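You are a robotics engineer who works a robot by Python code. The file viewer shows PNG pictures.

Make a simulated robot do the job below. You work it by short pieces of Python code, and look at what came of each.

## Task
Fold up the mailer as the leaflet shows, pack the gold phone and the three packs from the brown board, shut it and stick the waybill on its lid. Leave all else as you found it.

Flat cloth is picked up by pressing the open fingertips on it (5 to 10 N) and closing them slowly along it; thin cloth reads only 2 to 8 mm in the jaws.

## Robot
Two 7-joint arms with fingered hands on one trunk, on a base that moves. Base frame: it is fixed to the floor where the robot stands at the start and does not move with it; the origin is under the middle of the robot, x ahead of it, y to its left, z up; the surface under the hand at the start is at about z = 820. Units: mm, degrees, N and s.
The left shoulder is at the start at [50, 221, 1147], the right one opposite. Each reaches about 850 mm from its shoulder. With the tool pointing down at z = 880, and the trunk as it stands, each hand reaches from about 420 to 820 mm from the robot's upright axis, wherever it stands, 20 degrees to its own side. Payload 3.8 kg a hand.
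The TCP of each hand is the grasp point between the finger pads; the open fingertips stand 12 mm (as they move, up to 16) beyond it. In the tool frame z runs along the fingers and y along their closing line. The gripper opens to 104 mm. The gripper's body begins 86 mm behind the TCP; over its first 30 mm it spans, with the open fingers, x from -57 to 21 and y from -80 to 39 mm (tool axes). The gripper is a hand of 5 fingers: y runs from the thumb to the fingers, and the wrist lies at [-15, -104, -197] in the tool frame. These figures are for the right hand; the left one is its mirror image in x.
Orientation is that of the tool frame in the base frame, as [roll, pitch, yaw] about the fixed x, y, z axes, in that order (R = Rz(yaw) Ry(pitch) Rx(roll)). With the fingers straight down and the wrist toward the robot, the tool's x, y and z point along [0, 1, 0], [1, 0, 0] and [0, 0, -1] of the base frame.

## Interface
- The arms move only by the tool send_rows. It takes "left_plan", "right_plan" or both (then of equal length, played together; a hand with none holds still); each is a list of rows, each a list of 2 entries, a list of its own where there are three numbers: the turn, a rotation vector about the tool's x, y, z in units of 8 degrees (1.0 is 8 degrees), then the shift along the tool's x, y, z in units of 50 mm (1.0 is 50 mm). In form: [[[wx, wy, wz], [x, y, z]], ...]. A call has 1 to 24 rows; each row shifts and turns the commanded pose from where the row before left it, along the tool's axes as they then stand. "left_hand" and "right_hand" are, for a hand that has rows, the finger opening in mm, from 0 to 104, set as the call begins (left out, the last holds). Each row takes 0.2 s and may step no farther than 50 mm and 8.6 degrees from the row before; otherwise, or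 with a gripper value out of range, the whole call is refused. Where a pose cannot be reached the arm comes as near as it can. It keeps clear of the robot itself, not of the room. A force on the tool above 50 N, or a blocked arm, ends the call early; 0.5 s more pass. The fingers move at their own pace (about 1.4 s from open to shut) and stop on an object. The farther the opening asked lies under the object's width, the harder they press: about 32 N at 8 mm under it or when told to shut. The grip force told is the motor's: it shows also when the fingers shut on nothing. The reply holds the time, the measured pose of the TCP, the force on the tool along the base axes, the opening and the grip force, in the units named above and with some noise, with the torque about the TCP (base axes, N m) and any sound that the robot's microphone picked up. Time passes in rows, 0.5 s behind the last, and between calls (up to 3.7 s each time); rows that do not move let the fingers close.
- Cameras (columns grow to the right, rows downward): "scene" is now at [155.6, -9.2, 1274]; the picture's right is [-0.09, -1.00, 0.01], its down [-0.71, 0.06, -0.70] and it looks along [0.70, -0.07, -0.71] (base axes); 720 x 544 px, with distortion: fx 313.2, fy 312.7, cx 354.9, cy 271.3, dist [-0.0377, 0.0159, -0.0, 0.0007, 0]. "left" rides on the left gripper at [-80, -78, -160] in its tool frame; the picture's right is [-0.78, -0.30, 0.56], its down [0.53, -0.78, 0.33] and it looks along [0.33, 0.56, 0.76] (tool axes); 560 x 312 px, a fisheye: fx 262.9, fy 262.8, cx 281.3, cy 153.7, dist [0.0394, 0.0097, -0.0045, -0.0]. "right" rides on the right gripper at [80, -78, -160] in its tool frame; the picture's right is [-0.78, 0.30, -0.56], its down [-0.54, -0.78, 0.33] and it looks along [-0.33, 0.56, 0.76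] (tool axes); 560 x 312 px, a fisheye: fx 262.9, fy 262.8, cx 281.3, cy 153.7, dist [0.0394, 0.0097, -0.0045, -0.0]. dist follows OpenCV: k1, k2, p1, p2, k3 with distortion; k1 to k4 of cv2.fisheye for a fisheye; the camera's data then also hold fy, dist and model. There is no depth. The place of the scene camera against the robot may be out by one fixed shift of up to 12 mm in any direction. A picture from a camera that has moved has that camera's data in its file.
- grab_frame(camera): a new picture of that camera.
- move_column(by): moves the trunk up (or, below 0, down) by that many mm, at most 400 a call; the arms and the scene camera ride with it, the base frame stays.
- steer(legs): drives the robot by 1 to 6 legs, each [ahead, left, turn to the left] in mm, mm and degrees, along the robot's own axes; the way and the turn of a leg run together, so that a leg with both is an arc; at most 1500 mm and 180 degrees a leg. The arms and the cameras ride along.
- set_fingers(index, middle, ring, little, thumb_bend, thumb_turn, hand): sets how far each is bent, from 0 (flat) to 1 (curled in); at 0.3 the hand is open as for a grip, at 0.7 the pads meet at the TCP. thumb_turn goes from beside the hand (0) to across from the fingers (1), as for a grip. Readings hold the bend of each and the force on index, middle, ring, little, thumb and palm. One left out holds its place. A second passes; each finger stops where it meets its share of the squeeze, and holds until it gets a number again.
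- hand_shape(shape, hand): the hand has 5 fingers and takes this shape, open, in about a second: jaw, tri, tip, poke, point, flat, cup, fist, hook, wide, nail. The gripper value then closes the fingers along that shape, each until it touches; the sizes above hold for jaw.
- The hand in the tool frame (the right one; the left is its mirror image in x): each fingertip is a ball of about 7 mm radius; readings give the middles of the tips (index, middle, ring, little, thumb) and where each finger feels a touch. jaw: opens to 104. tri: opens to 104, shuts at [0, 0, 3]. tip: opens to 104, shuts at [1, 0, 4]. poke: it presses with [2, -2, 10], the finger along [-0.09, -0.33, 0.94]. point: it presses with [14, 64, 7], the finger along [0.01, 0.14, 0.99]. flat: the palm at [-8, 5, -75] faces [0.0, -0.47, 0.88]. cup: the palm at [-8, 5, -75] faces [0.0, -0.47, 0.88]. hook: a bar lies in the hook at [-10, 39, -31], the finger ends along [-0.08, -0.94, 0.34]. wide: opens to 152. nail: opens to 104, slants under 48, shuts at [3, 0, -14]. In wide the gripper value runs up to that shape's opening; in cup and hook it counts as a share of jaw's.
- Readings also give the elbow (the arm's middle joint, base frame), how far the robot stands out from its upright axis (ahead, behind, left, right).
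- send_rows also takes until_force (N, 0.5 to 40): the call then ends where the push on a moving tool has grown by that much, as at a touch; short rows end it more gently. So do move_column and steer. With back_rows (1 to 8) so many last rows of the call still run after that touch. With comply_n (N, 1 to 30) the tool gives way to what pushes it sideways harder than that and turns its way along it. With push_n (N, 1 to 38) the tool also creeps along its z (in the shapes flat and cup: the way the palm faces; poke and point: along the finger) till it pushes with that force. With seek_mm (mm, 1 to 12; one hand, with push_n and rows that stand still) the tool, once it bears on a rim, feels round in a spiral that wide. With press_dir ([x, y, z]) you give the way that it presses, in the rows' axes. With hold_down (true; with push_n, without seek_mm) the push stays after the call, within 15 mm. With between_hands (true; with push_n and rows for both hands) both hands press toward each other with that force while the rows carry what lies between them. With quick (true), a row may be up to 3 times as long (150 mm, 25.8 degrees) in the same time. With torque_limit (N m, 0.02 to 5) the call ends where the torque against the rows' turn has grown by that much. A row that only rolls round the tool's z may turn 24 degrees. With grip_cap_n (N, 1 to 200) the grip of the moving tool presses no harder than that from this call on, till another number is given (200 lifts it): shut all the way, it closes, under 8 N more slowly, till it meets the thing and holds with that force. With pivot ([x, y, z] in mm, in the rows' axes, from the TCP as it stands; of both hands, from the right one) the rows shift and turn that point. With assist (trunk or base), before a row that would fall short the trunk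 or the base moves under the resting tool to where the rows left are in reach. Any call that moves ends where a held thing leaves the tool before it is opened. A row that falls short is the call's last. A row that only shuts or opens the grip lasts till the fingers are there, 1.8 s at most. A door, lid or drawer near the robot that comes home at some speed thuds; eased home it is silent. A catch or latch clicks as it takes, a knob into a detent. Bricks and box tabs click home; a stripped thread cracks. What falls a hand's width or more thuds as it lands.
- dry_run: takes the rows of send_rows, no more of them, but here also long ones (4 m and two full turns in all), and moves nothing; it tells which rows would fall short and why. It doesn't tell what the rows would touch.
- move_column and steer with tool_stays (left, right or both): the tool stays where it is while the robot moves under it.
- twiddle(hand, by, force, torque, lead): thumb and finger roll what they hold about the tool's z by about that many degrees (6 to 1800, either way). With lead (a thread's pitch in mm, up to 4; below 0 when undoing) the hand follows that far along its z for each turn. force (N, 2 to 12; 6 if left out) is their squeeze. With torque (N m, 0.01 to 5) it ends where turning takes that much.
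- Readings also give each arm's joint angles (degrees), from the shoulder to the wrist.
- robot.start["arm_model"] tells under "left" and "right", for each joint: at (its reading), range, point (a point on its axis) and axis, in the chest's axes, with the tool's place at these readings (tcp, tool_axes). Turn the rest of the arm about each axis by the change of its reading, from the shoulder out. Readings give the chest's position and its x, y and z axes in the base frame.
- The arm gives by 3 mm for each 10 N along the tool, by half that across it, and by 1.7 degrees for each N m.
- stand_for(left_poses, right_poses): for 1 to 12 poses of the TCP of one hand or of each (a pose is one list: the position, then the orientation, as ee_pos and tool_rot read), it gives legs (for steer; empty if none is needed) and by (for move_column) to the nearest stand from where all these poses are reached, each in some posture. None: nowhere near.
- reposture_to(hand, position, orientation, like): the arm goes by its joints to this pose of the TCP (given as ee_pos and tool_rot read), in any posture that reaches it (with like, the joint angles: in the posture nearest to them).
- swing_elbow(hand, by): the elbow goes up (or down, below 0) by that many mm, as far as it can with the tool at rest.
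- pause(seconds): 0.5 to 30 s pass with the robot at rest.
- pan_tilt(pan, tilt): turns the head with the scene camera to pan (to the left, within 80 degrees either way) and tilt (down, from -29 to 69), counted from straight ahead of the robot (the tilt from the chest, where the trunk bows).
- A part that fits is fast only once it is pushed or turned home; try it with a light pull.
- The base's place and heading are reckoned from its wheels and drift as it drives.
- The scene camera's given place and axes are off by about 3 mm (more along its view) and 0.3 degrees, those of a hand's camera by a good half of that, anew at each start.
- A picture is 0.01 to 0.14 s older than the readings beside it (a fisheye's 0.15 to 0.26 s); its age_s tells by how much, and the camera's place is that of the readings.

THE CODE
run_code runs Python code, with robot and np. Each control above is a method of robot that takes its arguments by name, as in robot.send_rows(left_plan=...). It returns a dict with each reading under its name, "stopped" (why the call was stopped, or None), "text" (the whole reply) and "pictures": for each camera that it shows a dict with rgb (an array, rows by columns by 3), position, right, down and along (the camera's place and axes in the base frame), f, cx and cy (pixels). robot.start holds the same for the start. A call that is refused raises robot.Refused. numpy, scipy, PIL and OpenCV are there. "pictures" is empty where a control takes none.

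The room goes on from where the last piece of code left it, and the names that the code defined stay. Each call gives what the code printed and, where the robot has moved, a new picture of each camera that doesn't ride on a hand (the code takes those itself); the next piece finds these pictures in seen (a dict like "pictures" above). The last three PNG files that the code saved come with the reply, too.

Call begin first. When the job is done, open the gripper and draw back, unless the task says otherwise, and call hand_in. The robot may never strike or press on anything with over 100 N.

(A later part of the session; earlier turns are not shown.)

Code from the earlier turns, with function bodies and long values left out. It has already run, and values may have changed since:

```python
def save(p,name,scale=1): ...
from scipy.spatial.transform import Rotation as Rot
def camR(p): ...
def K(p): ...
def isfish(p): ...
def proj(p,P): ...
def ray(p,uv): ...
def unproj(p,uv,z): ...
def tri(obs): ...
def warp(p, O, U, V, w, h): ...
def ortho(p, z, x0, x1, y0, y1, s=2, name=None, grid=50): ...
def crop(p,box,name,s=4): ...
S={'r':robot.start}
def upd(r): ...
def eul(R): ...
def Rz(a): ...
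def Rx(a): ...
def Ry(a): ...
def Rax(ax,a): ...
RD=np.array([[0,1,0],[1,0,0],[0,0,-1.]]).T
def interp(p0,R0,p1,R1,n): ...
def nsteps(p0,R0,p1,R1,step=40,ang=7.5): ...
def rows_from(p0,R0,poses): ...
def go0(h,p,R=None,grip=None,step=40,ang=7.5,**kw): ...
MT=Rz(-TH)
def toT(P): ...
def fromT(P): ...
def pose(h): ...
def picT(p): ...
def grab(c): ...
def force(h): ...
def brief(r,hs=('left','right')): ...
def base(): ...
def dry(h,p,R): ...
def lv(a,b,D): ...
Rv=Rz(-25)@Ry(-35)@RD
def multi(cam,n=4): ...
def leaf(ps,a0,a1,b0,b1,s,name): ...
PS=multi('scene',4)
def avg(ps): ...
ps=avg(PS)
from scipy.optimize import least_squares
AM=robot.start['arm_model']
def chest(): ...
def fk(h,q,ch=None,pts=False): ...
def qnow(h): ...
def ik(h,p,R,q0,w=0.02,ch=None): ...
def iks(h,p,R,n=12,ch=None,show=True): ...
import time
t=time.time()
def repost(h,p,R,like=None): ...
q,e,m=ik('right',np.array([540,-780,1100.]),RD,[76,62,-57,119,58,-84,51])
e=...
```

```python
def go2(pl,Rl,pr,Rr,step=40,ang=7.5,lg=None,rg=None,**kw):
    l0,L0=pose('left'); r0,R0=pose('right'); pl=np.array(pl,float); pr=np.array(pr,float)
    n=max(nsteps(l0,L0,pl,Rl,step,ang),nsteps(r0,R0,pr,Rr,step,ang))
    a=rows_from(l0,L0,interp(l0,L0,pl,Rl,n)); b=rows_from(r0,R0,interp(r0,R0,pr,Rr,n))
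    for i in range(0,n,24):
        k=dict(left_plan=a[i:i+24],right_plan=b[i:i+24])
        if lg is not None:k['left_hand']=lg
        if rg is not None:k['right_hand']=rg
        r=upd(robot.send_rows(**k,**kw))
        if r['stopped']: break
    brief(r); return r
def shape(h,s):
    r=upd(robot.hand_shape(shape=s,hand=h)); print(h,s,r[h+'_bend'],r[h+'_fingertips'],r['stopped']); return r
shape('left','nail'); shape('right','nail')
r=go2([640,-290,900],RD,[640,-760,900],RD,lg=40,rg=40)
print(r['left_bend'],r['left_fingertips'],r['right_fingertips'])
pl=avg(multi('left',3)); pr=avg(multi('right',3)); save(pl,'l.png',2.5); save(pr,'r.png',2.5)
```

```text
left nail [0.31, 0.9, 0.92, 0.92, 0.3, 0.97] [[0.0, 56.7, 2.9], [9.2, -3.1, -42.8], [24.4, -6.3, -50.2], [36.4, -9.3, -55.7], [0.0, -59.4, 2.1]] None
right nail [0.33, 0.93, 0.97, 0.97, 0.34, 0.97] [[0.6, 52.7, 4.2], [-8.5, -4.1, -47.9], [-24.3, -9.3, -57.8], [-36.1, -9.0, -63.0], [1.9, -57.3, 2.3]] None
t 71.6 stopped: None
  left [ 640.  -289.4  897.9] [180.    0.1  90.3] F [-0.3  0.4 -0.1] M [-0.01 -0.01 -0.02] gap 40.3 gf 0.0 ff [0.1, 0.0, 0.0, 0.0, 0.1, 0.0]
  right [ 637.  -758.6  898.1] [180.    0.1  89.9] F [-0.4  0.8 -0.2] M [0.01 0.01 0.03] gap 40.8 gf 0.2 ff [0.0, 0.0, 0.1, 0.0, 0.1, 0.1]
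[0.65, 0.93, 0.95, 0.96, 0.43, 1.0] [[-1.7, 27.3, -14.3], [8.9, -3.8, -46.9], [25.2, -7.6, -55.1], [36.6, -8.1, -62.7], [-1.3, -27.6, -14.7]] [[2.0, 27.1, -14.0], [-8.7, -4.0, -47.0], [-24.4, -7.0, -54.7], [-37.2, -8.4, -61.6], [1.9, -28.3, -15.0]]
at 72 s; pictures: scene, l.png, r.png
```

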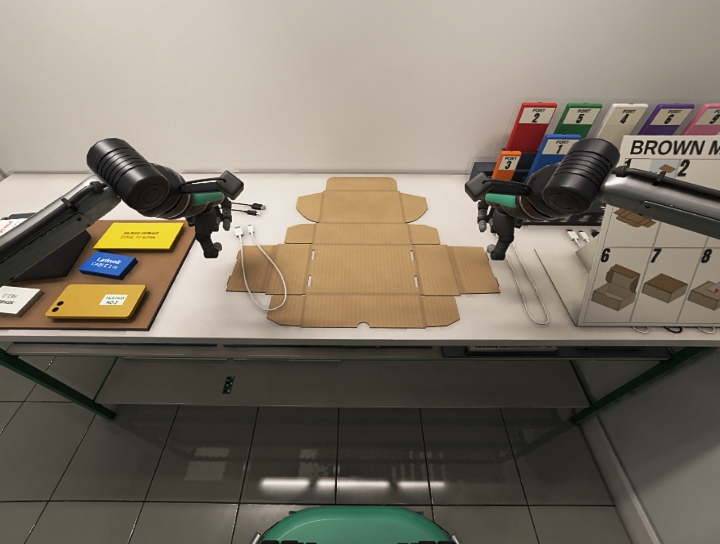

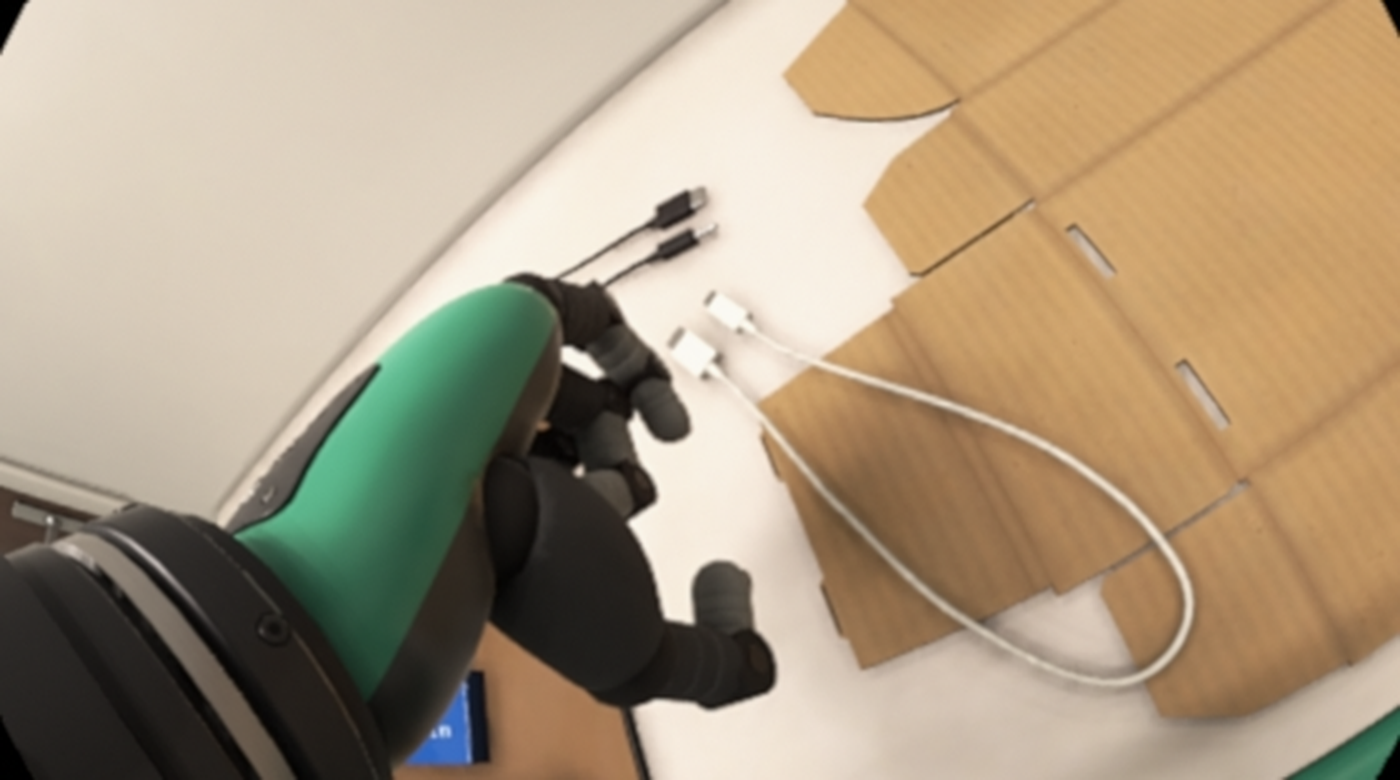

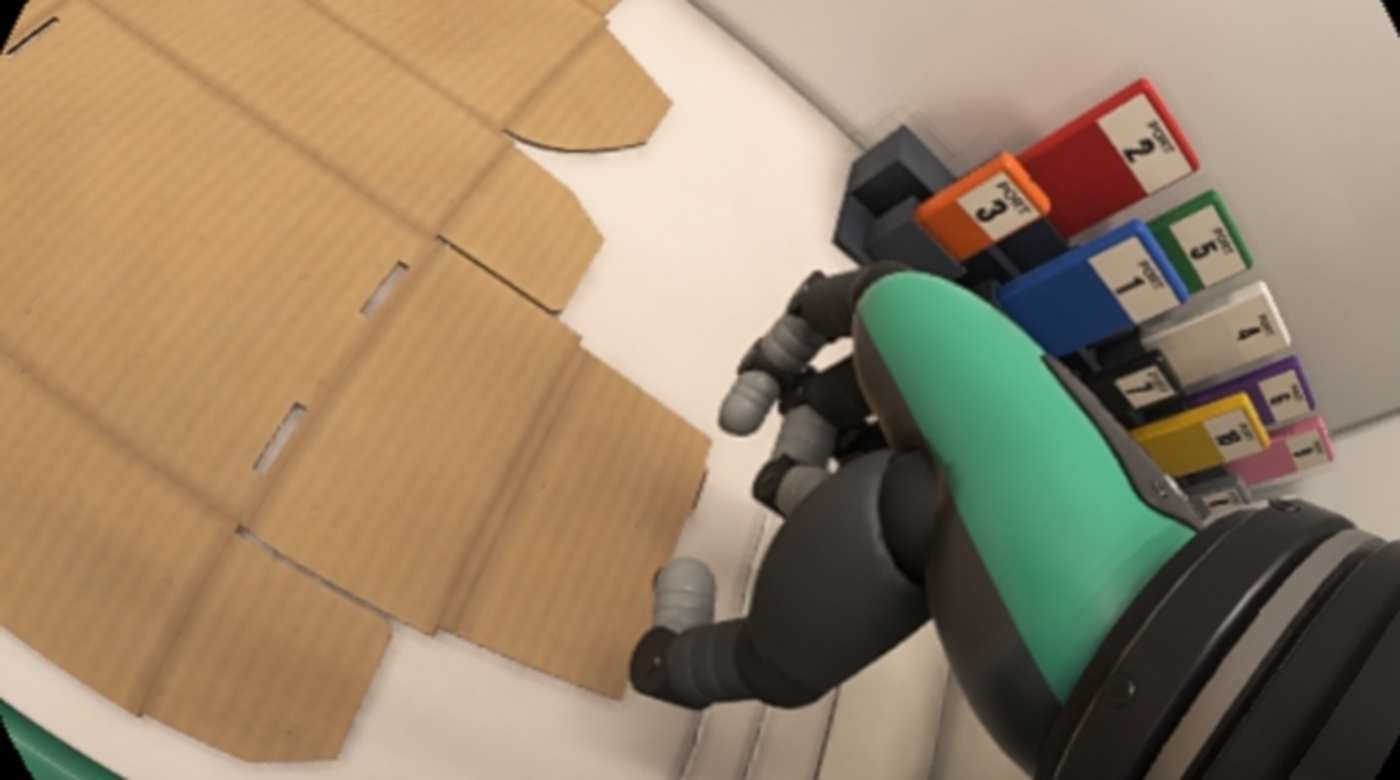

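```python
ortho(pl,822,500,900,-600,-220,s=3,name='l.png',grid=50)
ortho(pr,822,500,900,-860,-480,s=3,name='r.png',grid=50)
```

```text
at 72 s; pictures: l.png, r.png
```

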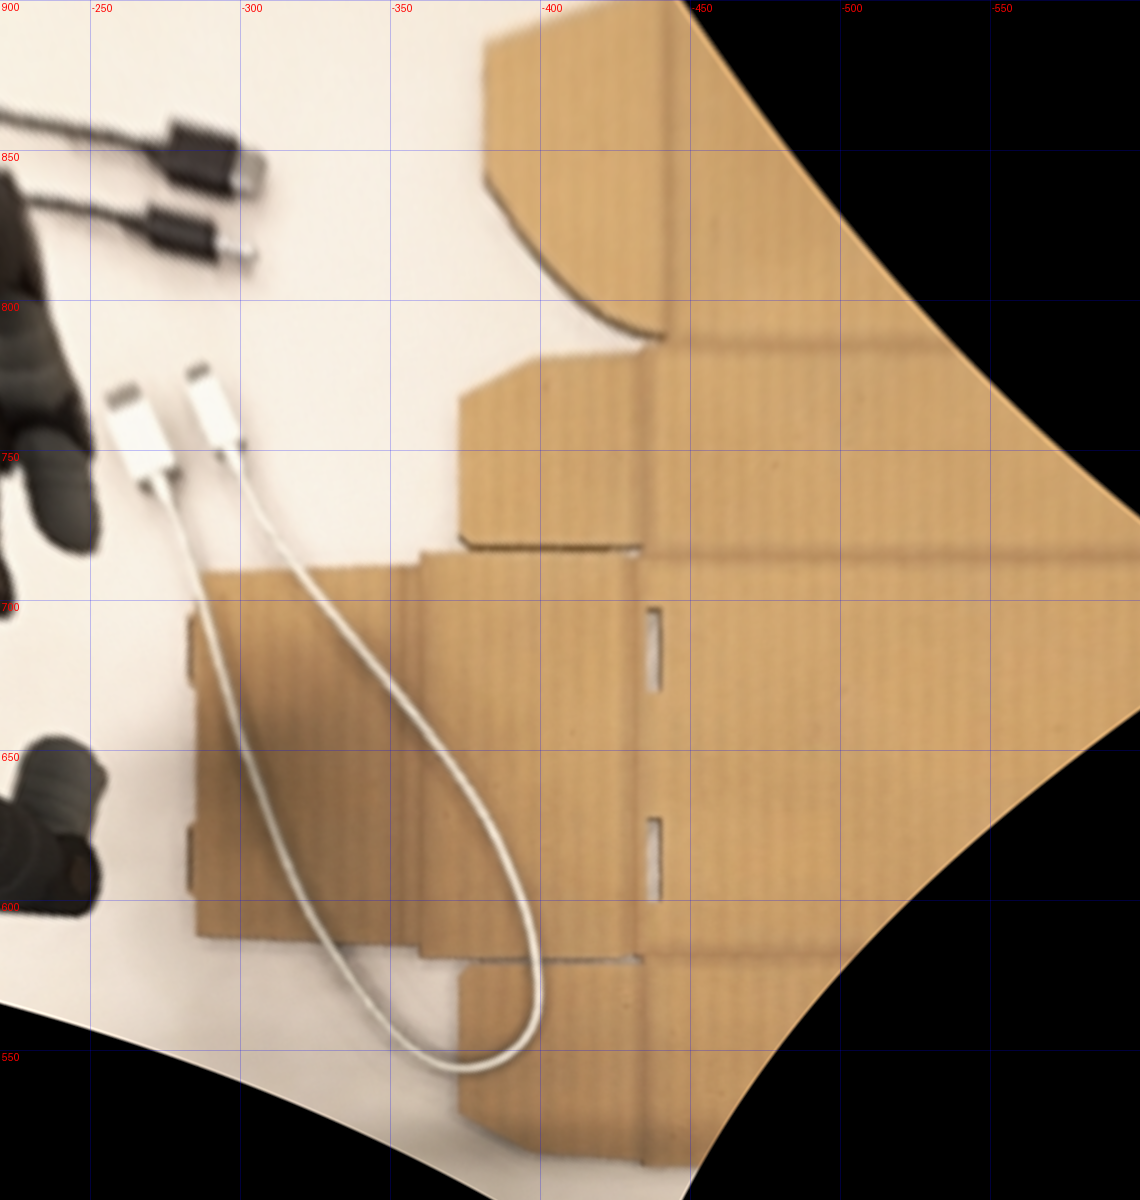

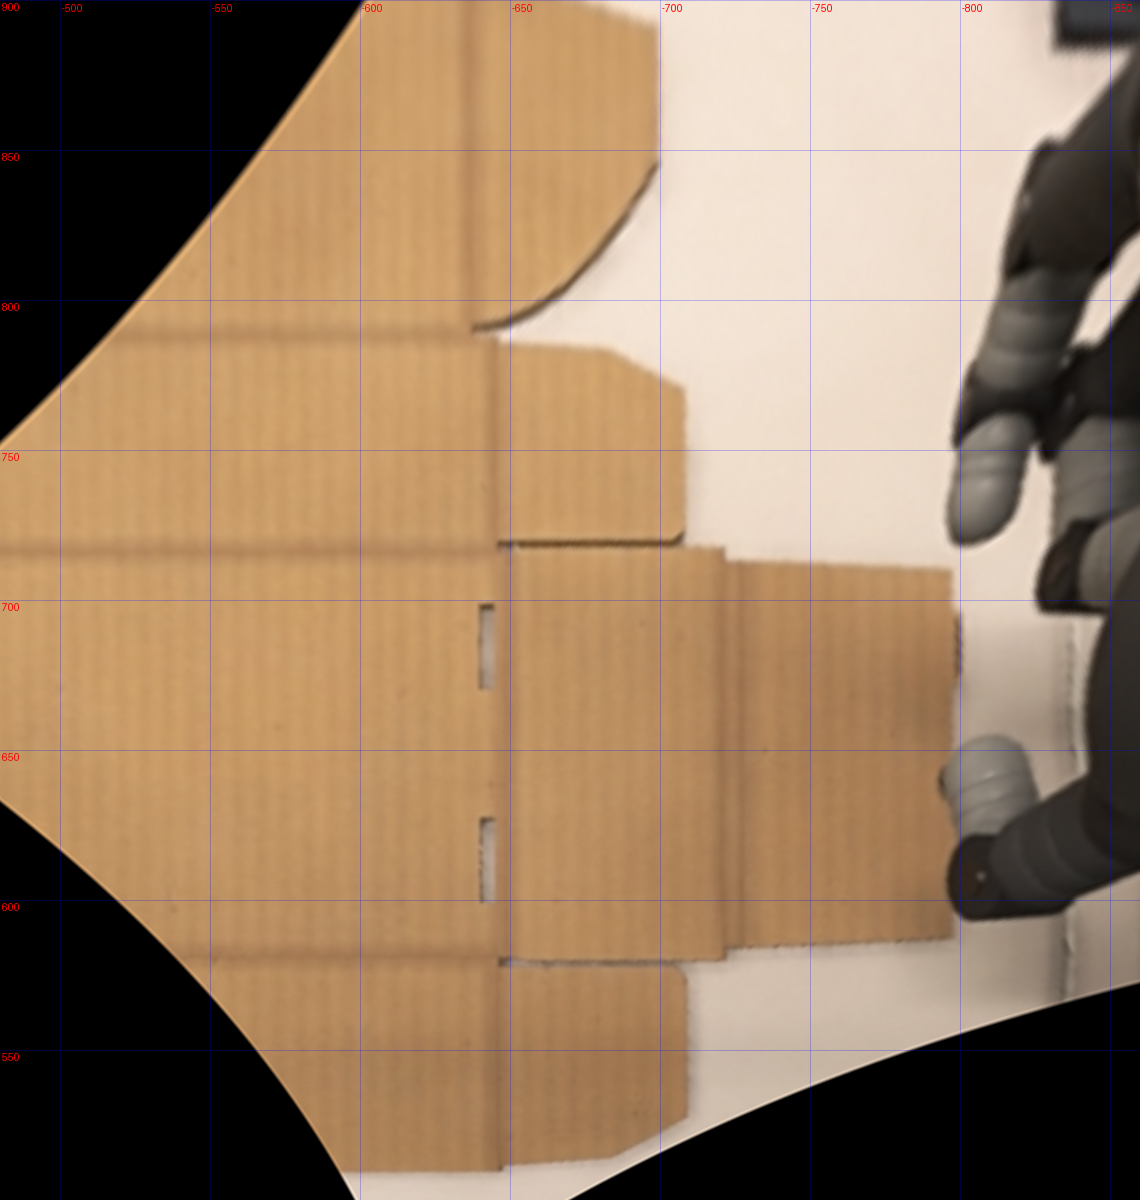

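```python
CMD={}
def sync(*hs):
    for h in (hs or ('left','right')): CMD[h]=pose(h)
def settle(t=0.5): return upd(robot.pause(seconds=t))
def play(L=None,Rr=None,lg=None,rg=None,quiet=False,**kw):
    # L,Rr: lists of (p,R) poses, one per row
    n=max(len(L or []),len(Rr or []))
    pl={}
    for h,ps in(('left',L),('right',Rr)):
        if ps: pl[h]=list(ps)+[ps[-1]]*(n-len(ps))
    for i in range(0,n,24):
        k={}
        for h in pl:
            k[h+'_plan']=rows_from(*CMD[h],pl[h][i:i+24])
            g=lg if h=='left' else rg
            if g is not None: k[h+'_hand']=g
        r=upd(robot.send_rows(**k,**kw))
        short=('out of reach' in r['text']) or ('commanded pose is now' in r['text'])
        if r['stopped'] or short:
            for h in pl: CMD[h]=pose(h)
            break
        for h in pl: CMD[h]=pl[h][i:i+24][-1]
        if 'push_n' in kw or 'comply_n' in kw:
            for h in pl: CMD[h]=pose(h)
    if not quiet: brief(r,tuple(pl))
    return r
def seg(h,wps,step=40,ang=7.5,start=None):
    p0,R0=start or CMD[h]; out=[]
    for w in wps:
        if isinstance(w,tuple): p,R=w
        else: p,R=w,R0
        p=np.array(p,float); R=R0 if R is None else R
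        out+=interp(p0,R0,p,R,nsteps(p0,R0,p,R,step,ang)); p0,R0=p,R
    return out
def go(h,p,R=None,grip=None,step=40,ang=7.5,hold=0,**kw):
    ps=seg(h,[(p,R)],step,ang); ps+=[ps[-1]]*hold
    return play(**({'L':ps,'lg':grip} if h=='left' else {'Rr':ps,'rg':grip}),**kw)
def gos(h,wps,grip=None,step=40,ang=7.5,hold=0,**kw):
    ps=seg(h,wps,step,ang); ps+=[ps[-1]]*hold
    return play(**({'L':ps,'lg':grip} if h=='left' else {'Rr':ps,'rg':grip}),**kw)
def rel(h,d,**kw): return go(h,CMD[h][0]+np.array(d,float),**kw)
def tips(h):
    p,R=pose(h); return p+np.array(S['r'][h+'_fingertips'])@R.T
_rep=repost
def repost(h,p,R,like=None):
    r=_rep(h,p,R,like); CMD[h]=(np.array(p,float),R); return r
settle(1); sync()
shape('right','poke')
go('right',[770,-760,850],RD,hold=2)
r=rel('right',[0,0,-30],step=2,until_force=2)
print(tips('right')); settle(); brief(S['r'],('right',)); print(tips('right'))
pr=grab('right'); save(pr,'r.png',2)
```

```text
right poke [0.7, 0.9, 0.93, 0.92, 1.0, 0.94] [[2.2, 4.6, 4.1], [-8.5, -3.8, -41.4], [-25.2, -7.3, -51.8], [-38.0, -8.3, -55.8], [11.0, 1.5, -39.1]] None
t 75.9 stopped: None
  right [ 772.9 -760.3  850.7] [-179.9    0.    90.1] F [-0.7 -0.4  0. ] M [ 0.   -0.03  0.01] gap 0.0 gf 0.0 ff [0.0, 0.1, 0.0, 0.0, 0.0, 0.0]
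t 79.0 stopped: stopped in row 13 (right hand): the force on the tool changed by as much as was asked; the commanded pose now lies on the row's line, as far along as the tool got
  right [ 773.8 -760.1  831. ] [180.    0.   90.1] F [-0.1 -0.4  1.3] M [0.02 0.01 0.02] gap 0.0 gf 0.0 ff [1.6, 0.0, 0.1, 0.0, 0.0, 0.1]
  > stopped in row 13 (right hand): the force on the tool changed by as much as was asked; the commanded pose now lies on the row's line, as far along as the tool got
[[ 774.01 -758.88  827.4 ]
 [ 771.63 -769.08  877.4 ]
 [ 766.56 -785.09  885.9 ]
 [ 765.78 -796.89  892.4 ]
 [ 770.81 -753.99  871.8 ]]
t 79.5 stopped: None
  right [ 773.9 -760.   830.6] [180.    0.   90.1] F [0.4 0.7 1.2] M [-0.01 -0.01  0.01] gap 0.0 gf 0.1 ff [0.8, 0.1, 0.0, 0.0, 0.0, 0.0]
[[ 773.31 -758.45  827.8 ]
 [ 771.73 -769.05  877.  ]
 [ 766.65 -785.06  885.5 ]
 [ 765.88 -796.86  892.  ]
 [ 770.9  -753.95  871.4 ]]
at 79 s; pictures: scene, r.png
```

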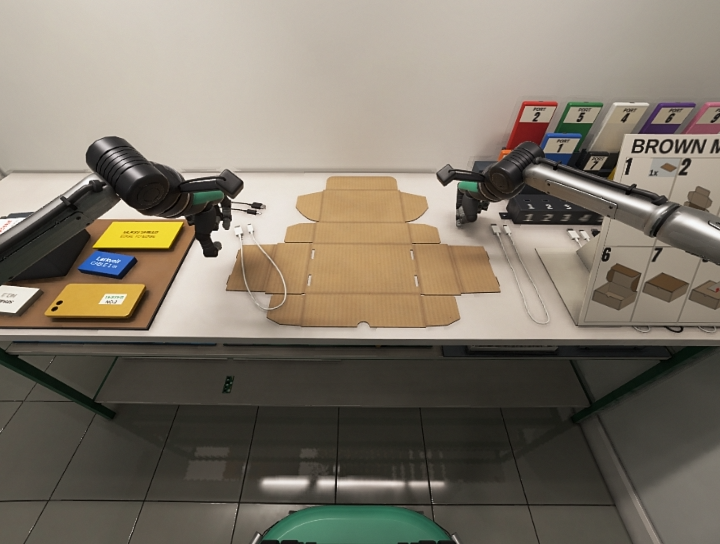

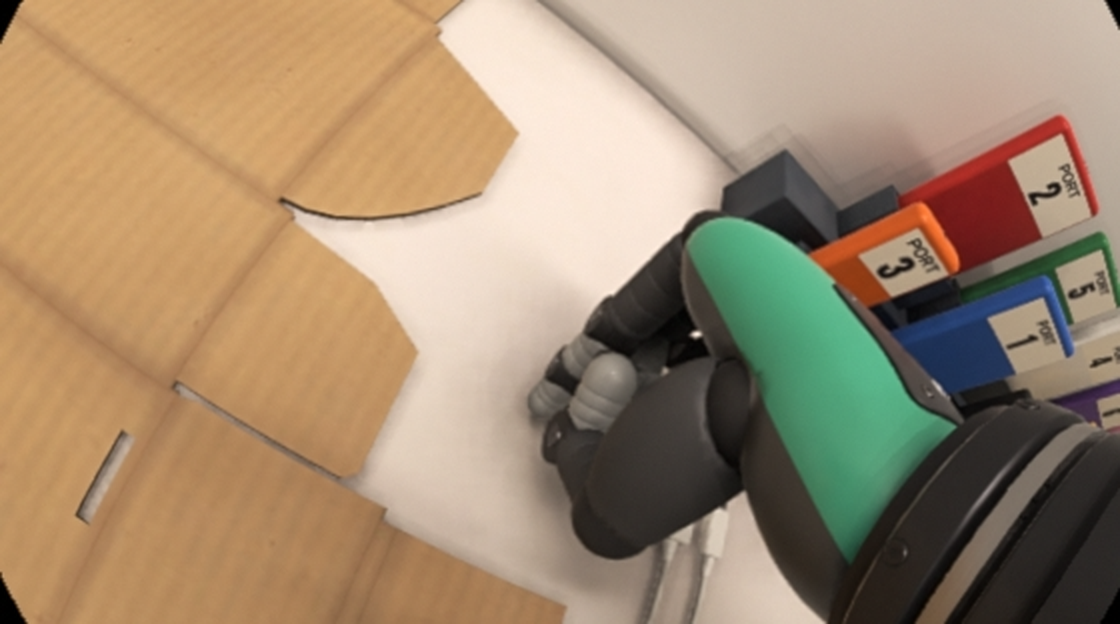

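```python
ZT=820.5
PS0=ps; PL0=pl
gos('right',[[770,-760,900],[600,-700,1000]])
shape('left','tip')
Rc=Rz(-40)@RD
go('left',[555,-348,860],Rc,grip=24,hold=4)
print(tips('left'))
pl=avg(multi('left',2)); save(pl,'l.png',2)
ortho(pl,824,500,800,-480,-220,s=3,name='o.png',grid=50)
```

```text
t 81.7 stopped: None
  right [ 600.  -699.5  998.3] [179.9   0.   89.9] F [ 0.3 -0.3 -0.6] M [-0.01  0.02  0.02] gap 0.0 gf 0.0 ff [0.0, 0.0, 0.1, 0.1, 0.1, 0.1]
left tip [0.31, 0.93, 0.95, 0.96, 0.33, 0.97] [[0.0, 57.0, 3.4], [8.9, -3.8, -46.9], [25.2, -7.6, -55.1], [36.6, -8.1, -62.7], [-0.8, -57.7, 2.3]] None
t 84.8 stopped: None
  left [ 555.  -350.5  859.9] [179.9   0.   50.1] F [-0.3 -0.5 -0.4] M [0.02 0.02 0.  ] gap 24.0 gf 0.1 ff [0.0, 0.0, 0.0, 0.0, 0.0, 0.0]
[[ 568.87 -362.18  856.63]
 [ 557.78 -341.17  906.79]
 [ 565.31 -326.22  914.99]
 [ 572.82 -317.38  922.09]
 [ 539.75 -337.31  856.66]]
at 85 s; pictures: scene, l.png, o.png
```

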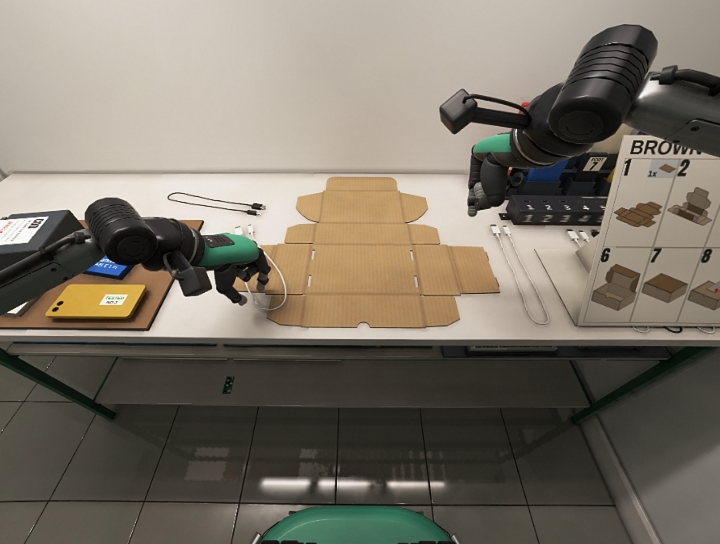

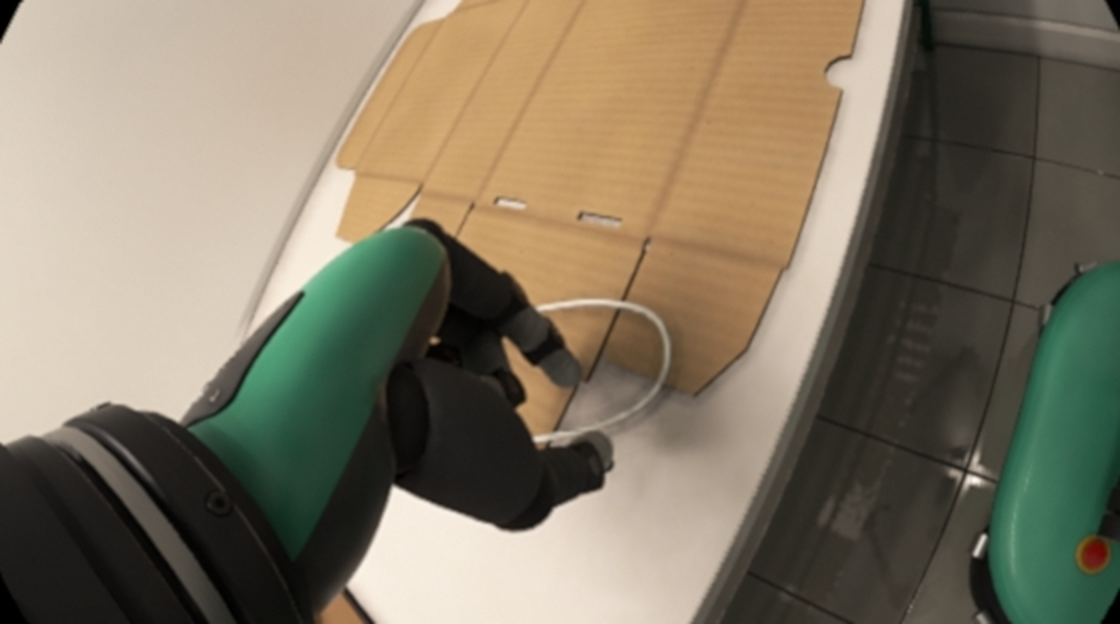

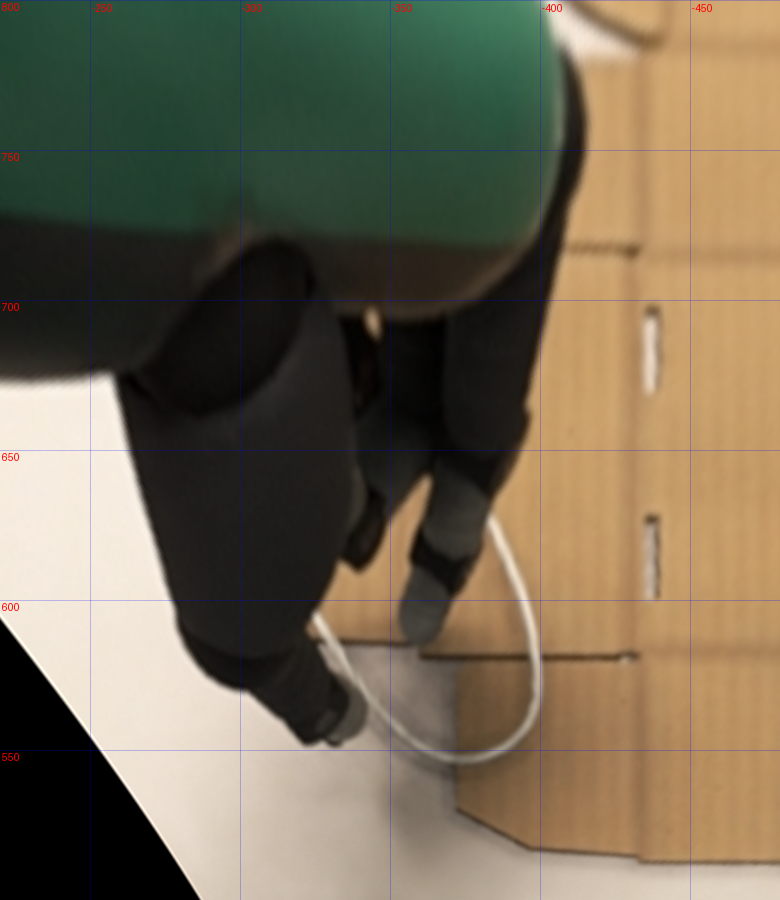

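```python
go('left',[556,-347,838],Rc,step=10)
rel('left',[0,0,-12],step=2,until_force=2)
rel('left',[0,0,0.5])
r=rel('left',[0,0,0],grip=0,grip_cap_n=6,hold=6); print(tips('left'))
r=rel('left',[0,0,15],step=4,hold=2); print(tips('left'))
save(grab('left'),'l.png',2)
```

```text
t 85.8 stopped: None
  left [ 555.2 -349.3  837.9] [179.9   0.   50.2] F [-0.5  0.  -0.8] M [0.   0.   0.01] gap 24.7 gf 0.0 ff [0.0, 0.0, 0.0, 0.0, 0.1, 0.0]
t 87.3 stopped: stopped in row 5 (left hand): the force on the tool changed by as much as was asked; the commanded pose now lies on the row's line, as far along as the tool got
  left [ 554.  -347.5  833.2] [179.9   0.   50.2] F [-1.5 -0.4  2.3] M [-0.04 -0.    0.  ] gap 24.8 gf 0.0 ff [2.2, 0.1, 0.0, 0.1, 0.1, 0.0]
  > stopped in row 5 (left hand): the force on the tool changed by as much as was asked; the commanded pose now lies on the row's line, as far along as the tool got
t 87.6 stopped: None
  left [ 553.8 -347.6  833.6] [179.7   0.   50.2] F [-0.7 -0.4  1.9] M [-0.05 -0.05 -0.01] gap 23.6 gf 0.1 ff [1.7, 0.0, 0.0, 0.0, 0.0, 0.1]
t 90.1 stopped: None
  left [ 555.2 -349.   832.2] [180.    0.   50.1] F [-0.8 -0.6  2.2] M [ 0.03  0.01 -0.02] gap 0.2 gf 5.9 ff [0.0, 0.0, 0.0, 0.0, 0.0, 0.0]
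[[ 554.19 -351.68  828.7 ]
 [ 557.59 -339.67  888.3 ]
 [ 565.12 -326.14  894.4 ]
 [ 572.31 -315.99  901.4 ]
 [ 551.67 -345.66  828.3 ]]
t 91.8 stopped: None
  left [ 554.1 -348.1  846.6] [180.    0.   50.1] F [ 0.   0.2 -1. ] M [ 0.01 -0.03  0.01] gap 0.2 gf 5.9 ff [0.0, 0.0, 0.0, 0.0, 0.1, 0.0]
[[ 555.07 -351.74  843.3 ]
 [ 556.25 -338.64  900.5 ]
 [ 566.12 -324.35  907.8 ]
 [ 571.61 -315.9   913.6 ]
 [ 551.36 -344.33  842.7 ]]
at 92 s; pictures: scene, l.png
```

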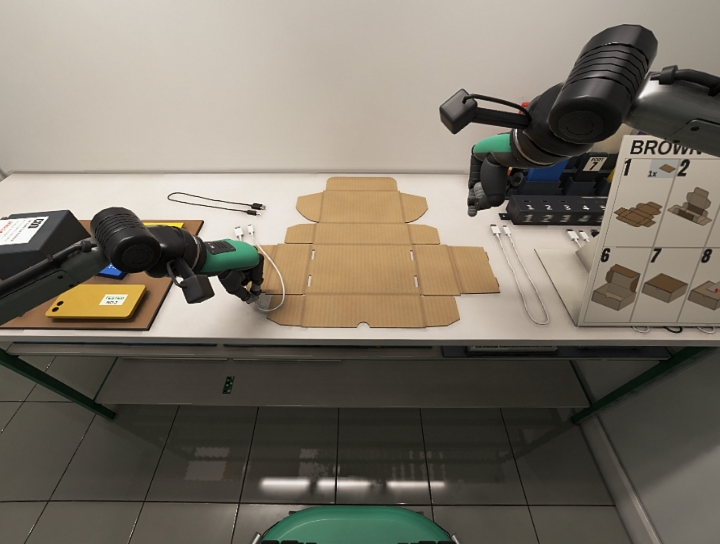

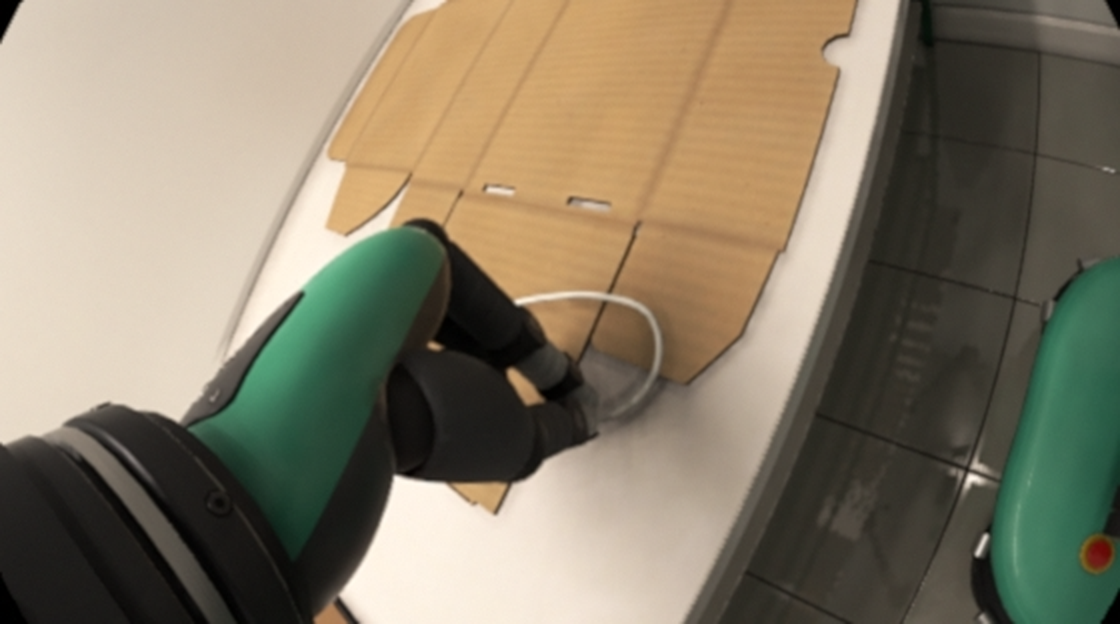

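```python
rel('left',[0,0,15],step=5,hold=2)
pl=avg(multi('left',2)); save(pl,'l.png',2)
ortho(pl,824,500,800,-480,-220,s=3,name='o.png',grid=50)
```

```text
t 93.4 stopped: None
  left [ 554.3 -347.7  861.8] [180.    0.   50.1] F [-0.3  0.1 -0.4] M [ 0.01  0.01 -0.01] gap 0.2 gf 6.0 ff [0.0, 0.1, 0.1, 0.1, 0.0, 0.1]
at 94 s; pictures: scene, l.png, o.png
```

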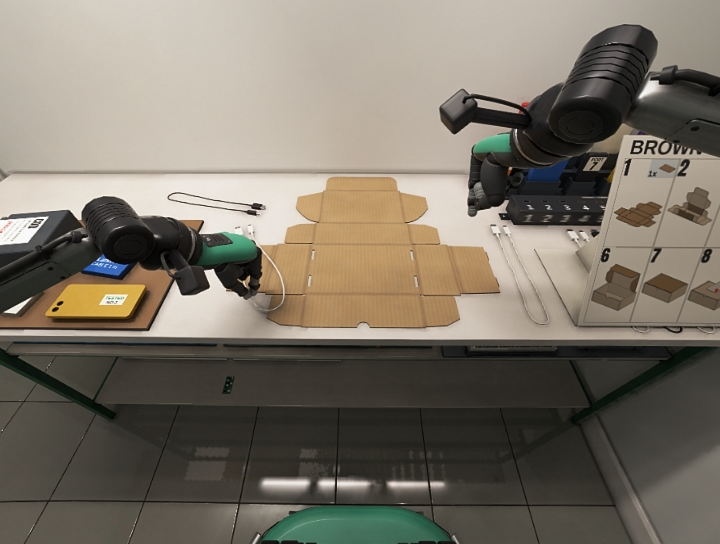

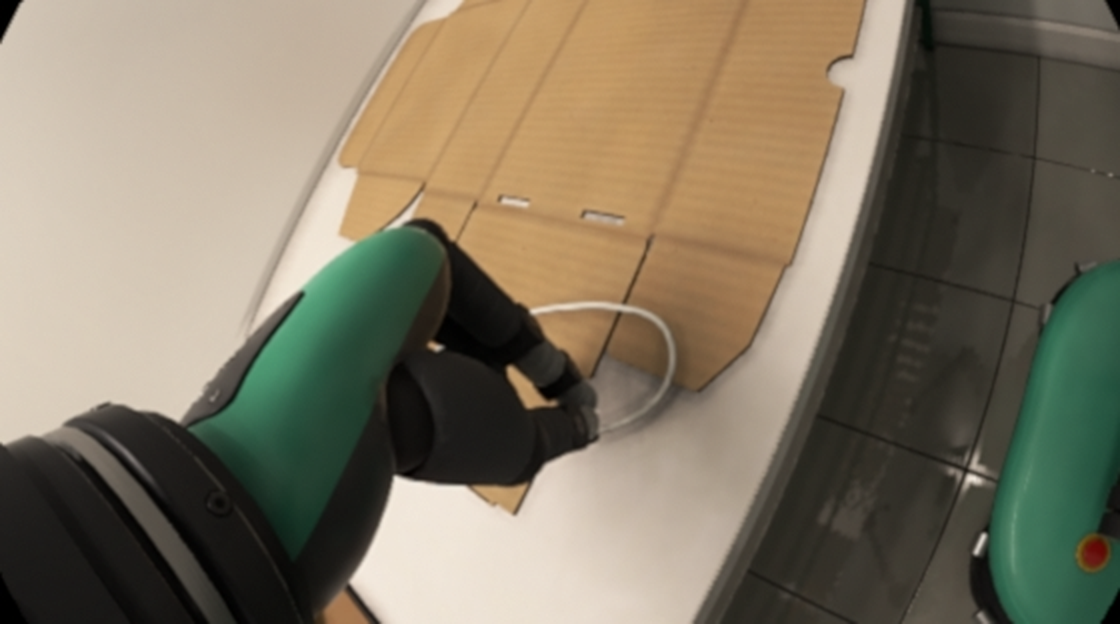

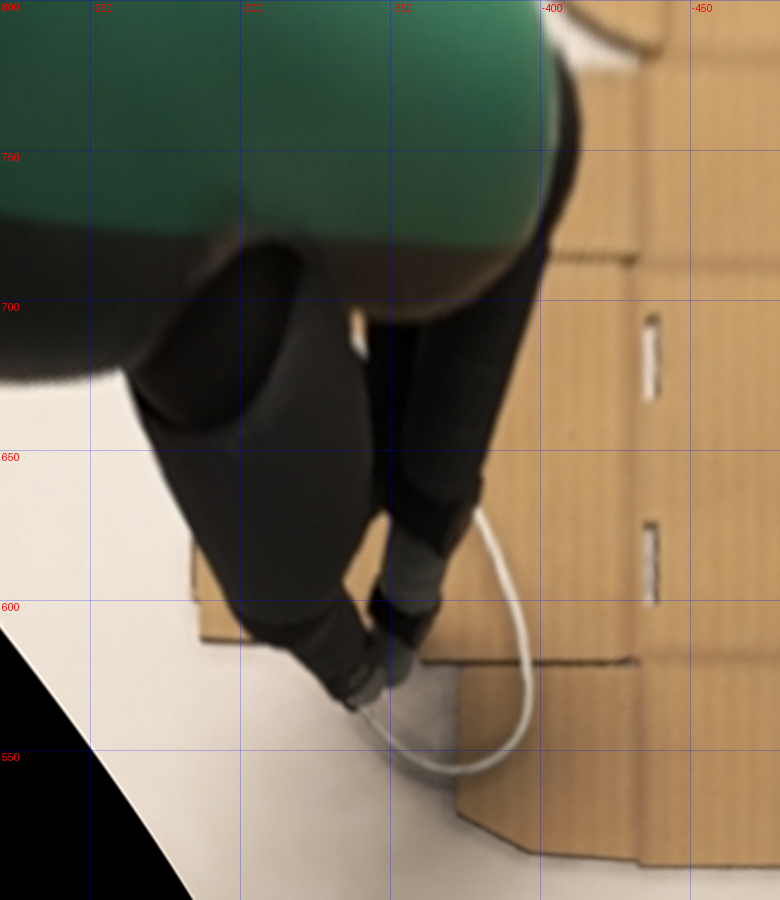

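```python
go('left',[555,-346,838],Rc,step=10,grip=22,hold=3)
rel('left',[0,0,-12],step=2,until_force=2); print(tips('left'))
r=rel('left',[0,0,0],push_n=5,hold=4); print(tips('left'))
r=rel('left',[0,0,0],grip=0,grip_cap_n=6,push_n=5,hold=8); print(tips('left'))
r=rel('left',[0,0,15],step=3,hold=2); print(tips('left'))
save(grab('left'),'l.png',2)
```

```text
t 95.1 stopped: None
  left [ 556.8 -346.2  836.6] [-180.    -0.1   49.9] F [ 0.2 -0.6  0.6] M [ 0.01  0.03 -0.01] gap 22.1 gf 0.0 ff [0.0, 0.0, 0.0, 0.1, 0.0, 0.0]
t 96.4 stopped: stopped in row 4 (left hand): the force on the tool changed by as much as was asked; the commanded pose now lies on the row's line, as far along as the tool got
  left [ 555.9 -347.4  831.9] [-180.    -0.1   49.9] F [-0.2 -0.6  1.7] M [-0.01  0.02 -0.03] gap 22.0 gf 0.0 ff [0.9, 0.0, 0.0, 0.0, 0.0, 0.0]
  > stopped in row 4 (left hand): the force on the tool changed by as much as was asked; the commanded pose now lies on the row's line, as far along as the tool got
[[ 569.11 -358.49  827.9 ]
 [ 559.84 -338.91  879.32]
 [ 566.42 -323.81  887.74]
 [ 572.44 -314.64  893.26]
 [ 541.18 -334.84  829.2 ]]
t 97.9 stopped: None
  left [ 556.8 -346.9  831.5] [179.9  -0.1  49.9] F [-1.  -0.1  4.1] M [-0.05  0.02 -0.01] gap 22.4 gf 0.2 ff [3.5, 0.0, 0.1, 0.2, 1.4, 0.0]
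[[ 569.97 -358.29  827.33]
 [ 560.69 -338.43  878.91]
 [ 567.25 -323.32  887.33]
 [ 573.27 -314.15  892.85]
 [ 542.09 -334.42  828.77]]
t 100.2 stopped: None
  left [ 556.7 -346.9  831.9] [-179.9   -0.2   49.9] F [-1.4 -0.   3.9] M [-0.    0.04 -0.03] gap 0.2 gf 6.1 ff [0.0, 0.1, 0.1, 0.0, 0.0, 0.0]
[[ 556.69 -350.54  827.39]
 [ 560.01 -337.9   883.24]
 [ 567.52 -323.73  891.7 ]
 [ 574.64 -314.98  897.74]
 [ 554.56 -343.91  828.01]]
t 102.1 stopped: None
  left [ 555.  -347.1  846. ] [-179.9   -0.1   49.9] F [ 0.4  0.4 -0.3] M [-0.01 -0.03  0.02] gap 0.2 gf 6.2 ff [0.0, 0.0, 0.0, 0.0, 0.1, 0.1]
[[ 555.34 -349.7   841.79]
 [ 558.3  -337.93  893.52]
 [ 566.43 -323.49  902.36]
 [ 572.47 -314.47  907.38]
 [ 550.5  -341.31  842.62]]
at 103 s; pictures: scene, l.png
```

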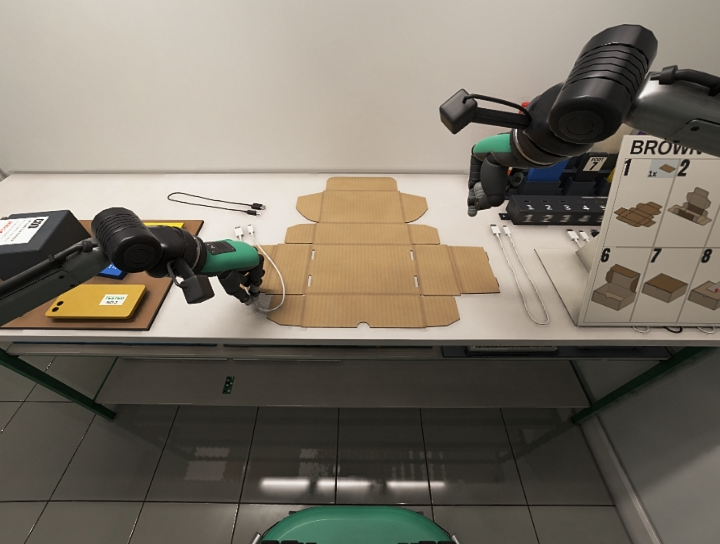

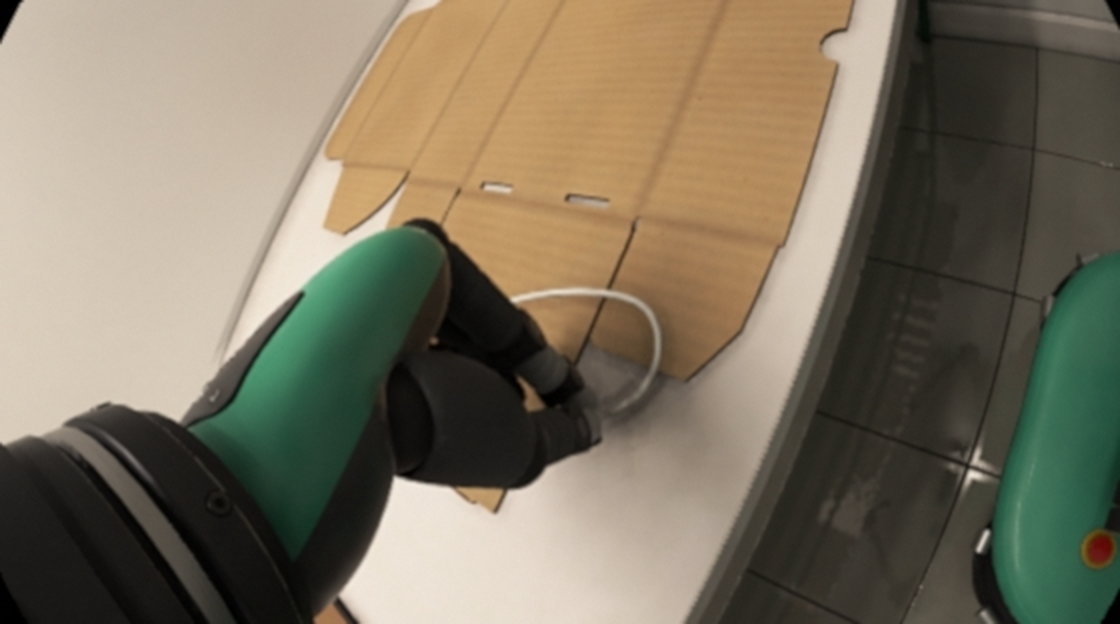

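```python
go('left',[556,-347,836],Rc,step=5,grip=22,hold=3)
rel('left',[0,0,-8],step=2,until_force=2)
r=rel('left',[0,0,0],grip=3,grip_cap_n=6,push_n=2,hold=6)
z=CMD['left'][0][2]
r=go('left',[552,-290,z],Rz(-50)@RD,step=6,push_n=2)
save(grab('left'),'l.png',2)
```

```text
t 106.2 stopped: None
  left [ 554.7 -345.7  834.1] [-180.    -0.1   49.9] F [0.7 0.1 0.2] M [0.02 0.01 0.  ] gap 23.2 gf 0.1 ff [0.0, 0.1, 0.1, 0.1, 0.1, 0.0]
t 107.5 stopped: stopped in row 4 (left hand): the force on the tool changed by as much as was asked; the commanded pose now lies on the row's line, as far along as the tool got
  left [ 555.7 -346.8  833.1] [-179.8   -0.1   49.8] F [-0.3  0.5  2.7] M [-0.03 -0.03  0.03] gap 20.8 gf 0.2 ff [2.1, 0.0, 0.0, 0.0, 0.0, 0.0]
  > stopped in row 4 (left hand): the force on the tool changed by as much as was asked; the commanded pose now lies on the row's line, as far along as the tool got
t 110.8 stopped: None
  left [ 556.3 -347.1  831.2] [-179.8   -0.1   49.9] F [-1.4 -0.4  1.3] M [0.05 0.02 0.01] gap 5.0 gf 5.6 ff [0.0, 0.0, 0.0, 0.0, 1.5, 0.0]
t 113.2 stopped: None
  left [ 552.  -290.   830.6] [179.6   0.1  39.9] F [ 0.1 -0.8  3. ] M [ 0.02  0.05 -0.02] gap 4.9 gf 5.9 ff [1.4, 0.1, 0.1, 0.0, 2.5, 0.1]
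at 113 s; pictures: scene, l.png
```

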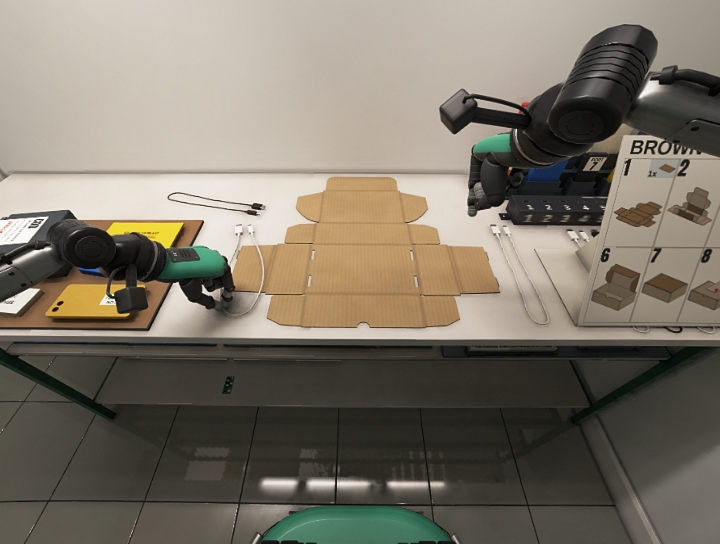

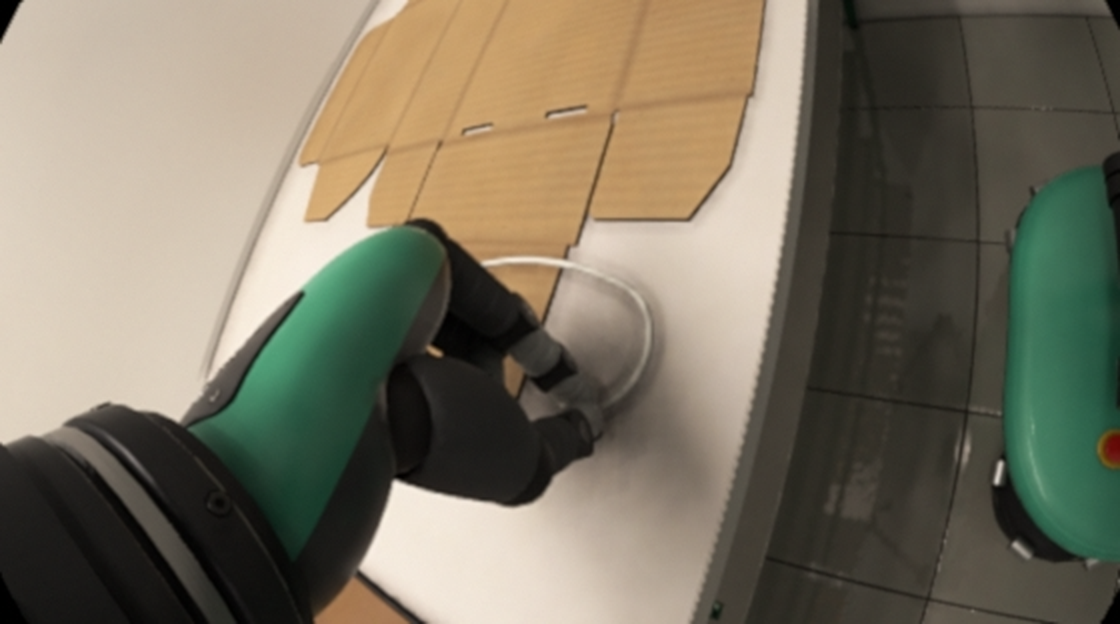

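```python
print(unproj(PS0,[(148,330),(204,220)],826))
r=go('left',[553,-213,z],Rz(-68)@RD,step=6,push_n=2)
rel('left',[0,0,1],grip=14,hold=3)
rel('left',[0,0,60],step=15)
go('left',[520,-200,1000],RD)
ps=avg(multi('scene',2)); ortho(ps,823,470,1020,-860,-120,s=2,name='o.png',grid=50)
```

```text
[[ 499.12 -188.69  826.  ]
 [ 785.53 -188.33  826.  ]]
t 116.2 stopped: None
  left [ 552.1 -213.4  830.4] [-179.8    0.6   21.8] F [ 0.4 -1.1  1.2] M [-0.01 -0.01 -0.01] gap 4.9 gf 6.3 ff [1.4, 0.0, 0.1, 0.0, 0.0, 0.1]
t 117.5 stopped: None
  left [ 551.6 -211.9  832.4] [-179.8    0.5   21.8] F [-0.8  0.5  2.5] M [-0.04  0.04  0.03] gap 11.6 gf 0.0 ff [2.9, 0.0, 0.0, 0.0, 0.0, 0.0]
t 118.7 stopped: None
  left [ 550.2 -213.1  891.7] [-179.7    0.5   21.8] F [-0.9  0.   0.1] M [-0.01 -0.01 -0.01] gap 12.6 gf 0.1 ff [0.0, 0.0, 0.1, 0.0, 0.0, 0.1]
t 121.2 stopped: None
  left [ 520.  -200.2 1000.1] [179.3   0.   90.2] F [ 0.2 -0.5 -0.1] M [ 0.02  0.05 -0.02] gap 12.6 gf 0.0 ff [0.0, 0.1, 0.0, 0.0, 0.0, 0.0]
at 121 s; pictures: scene, o.png
```

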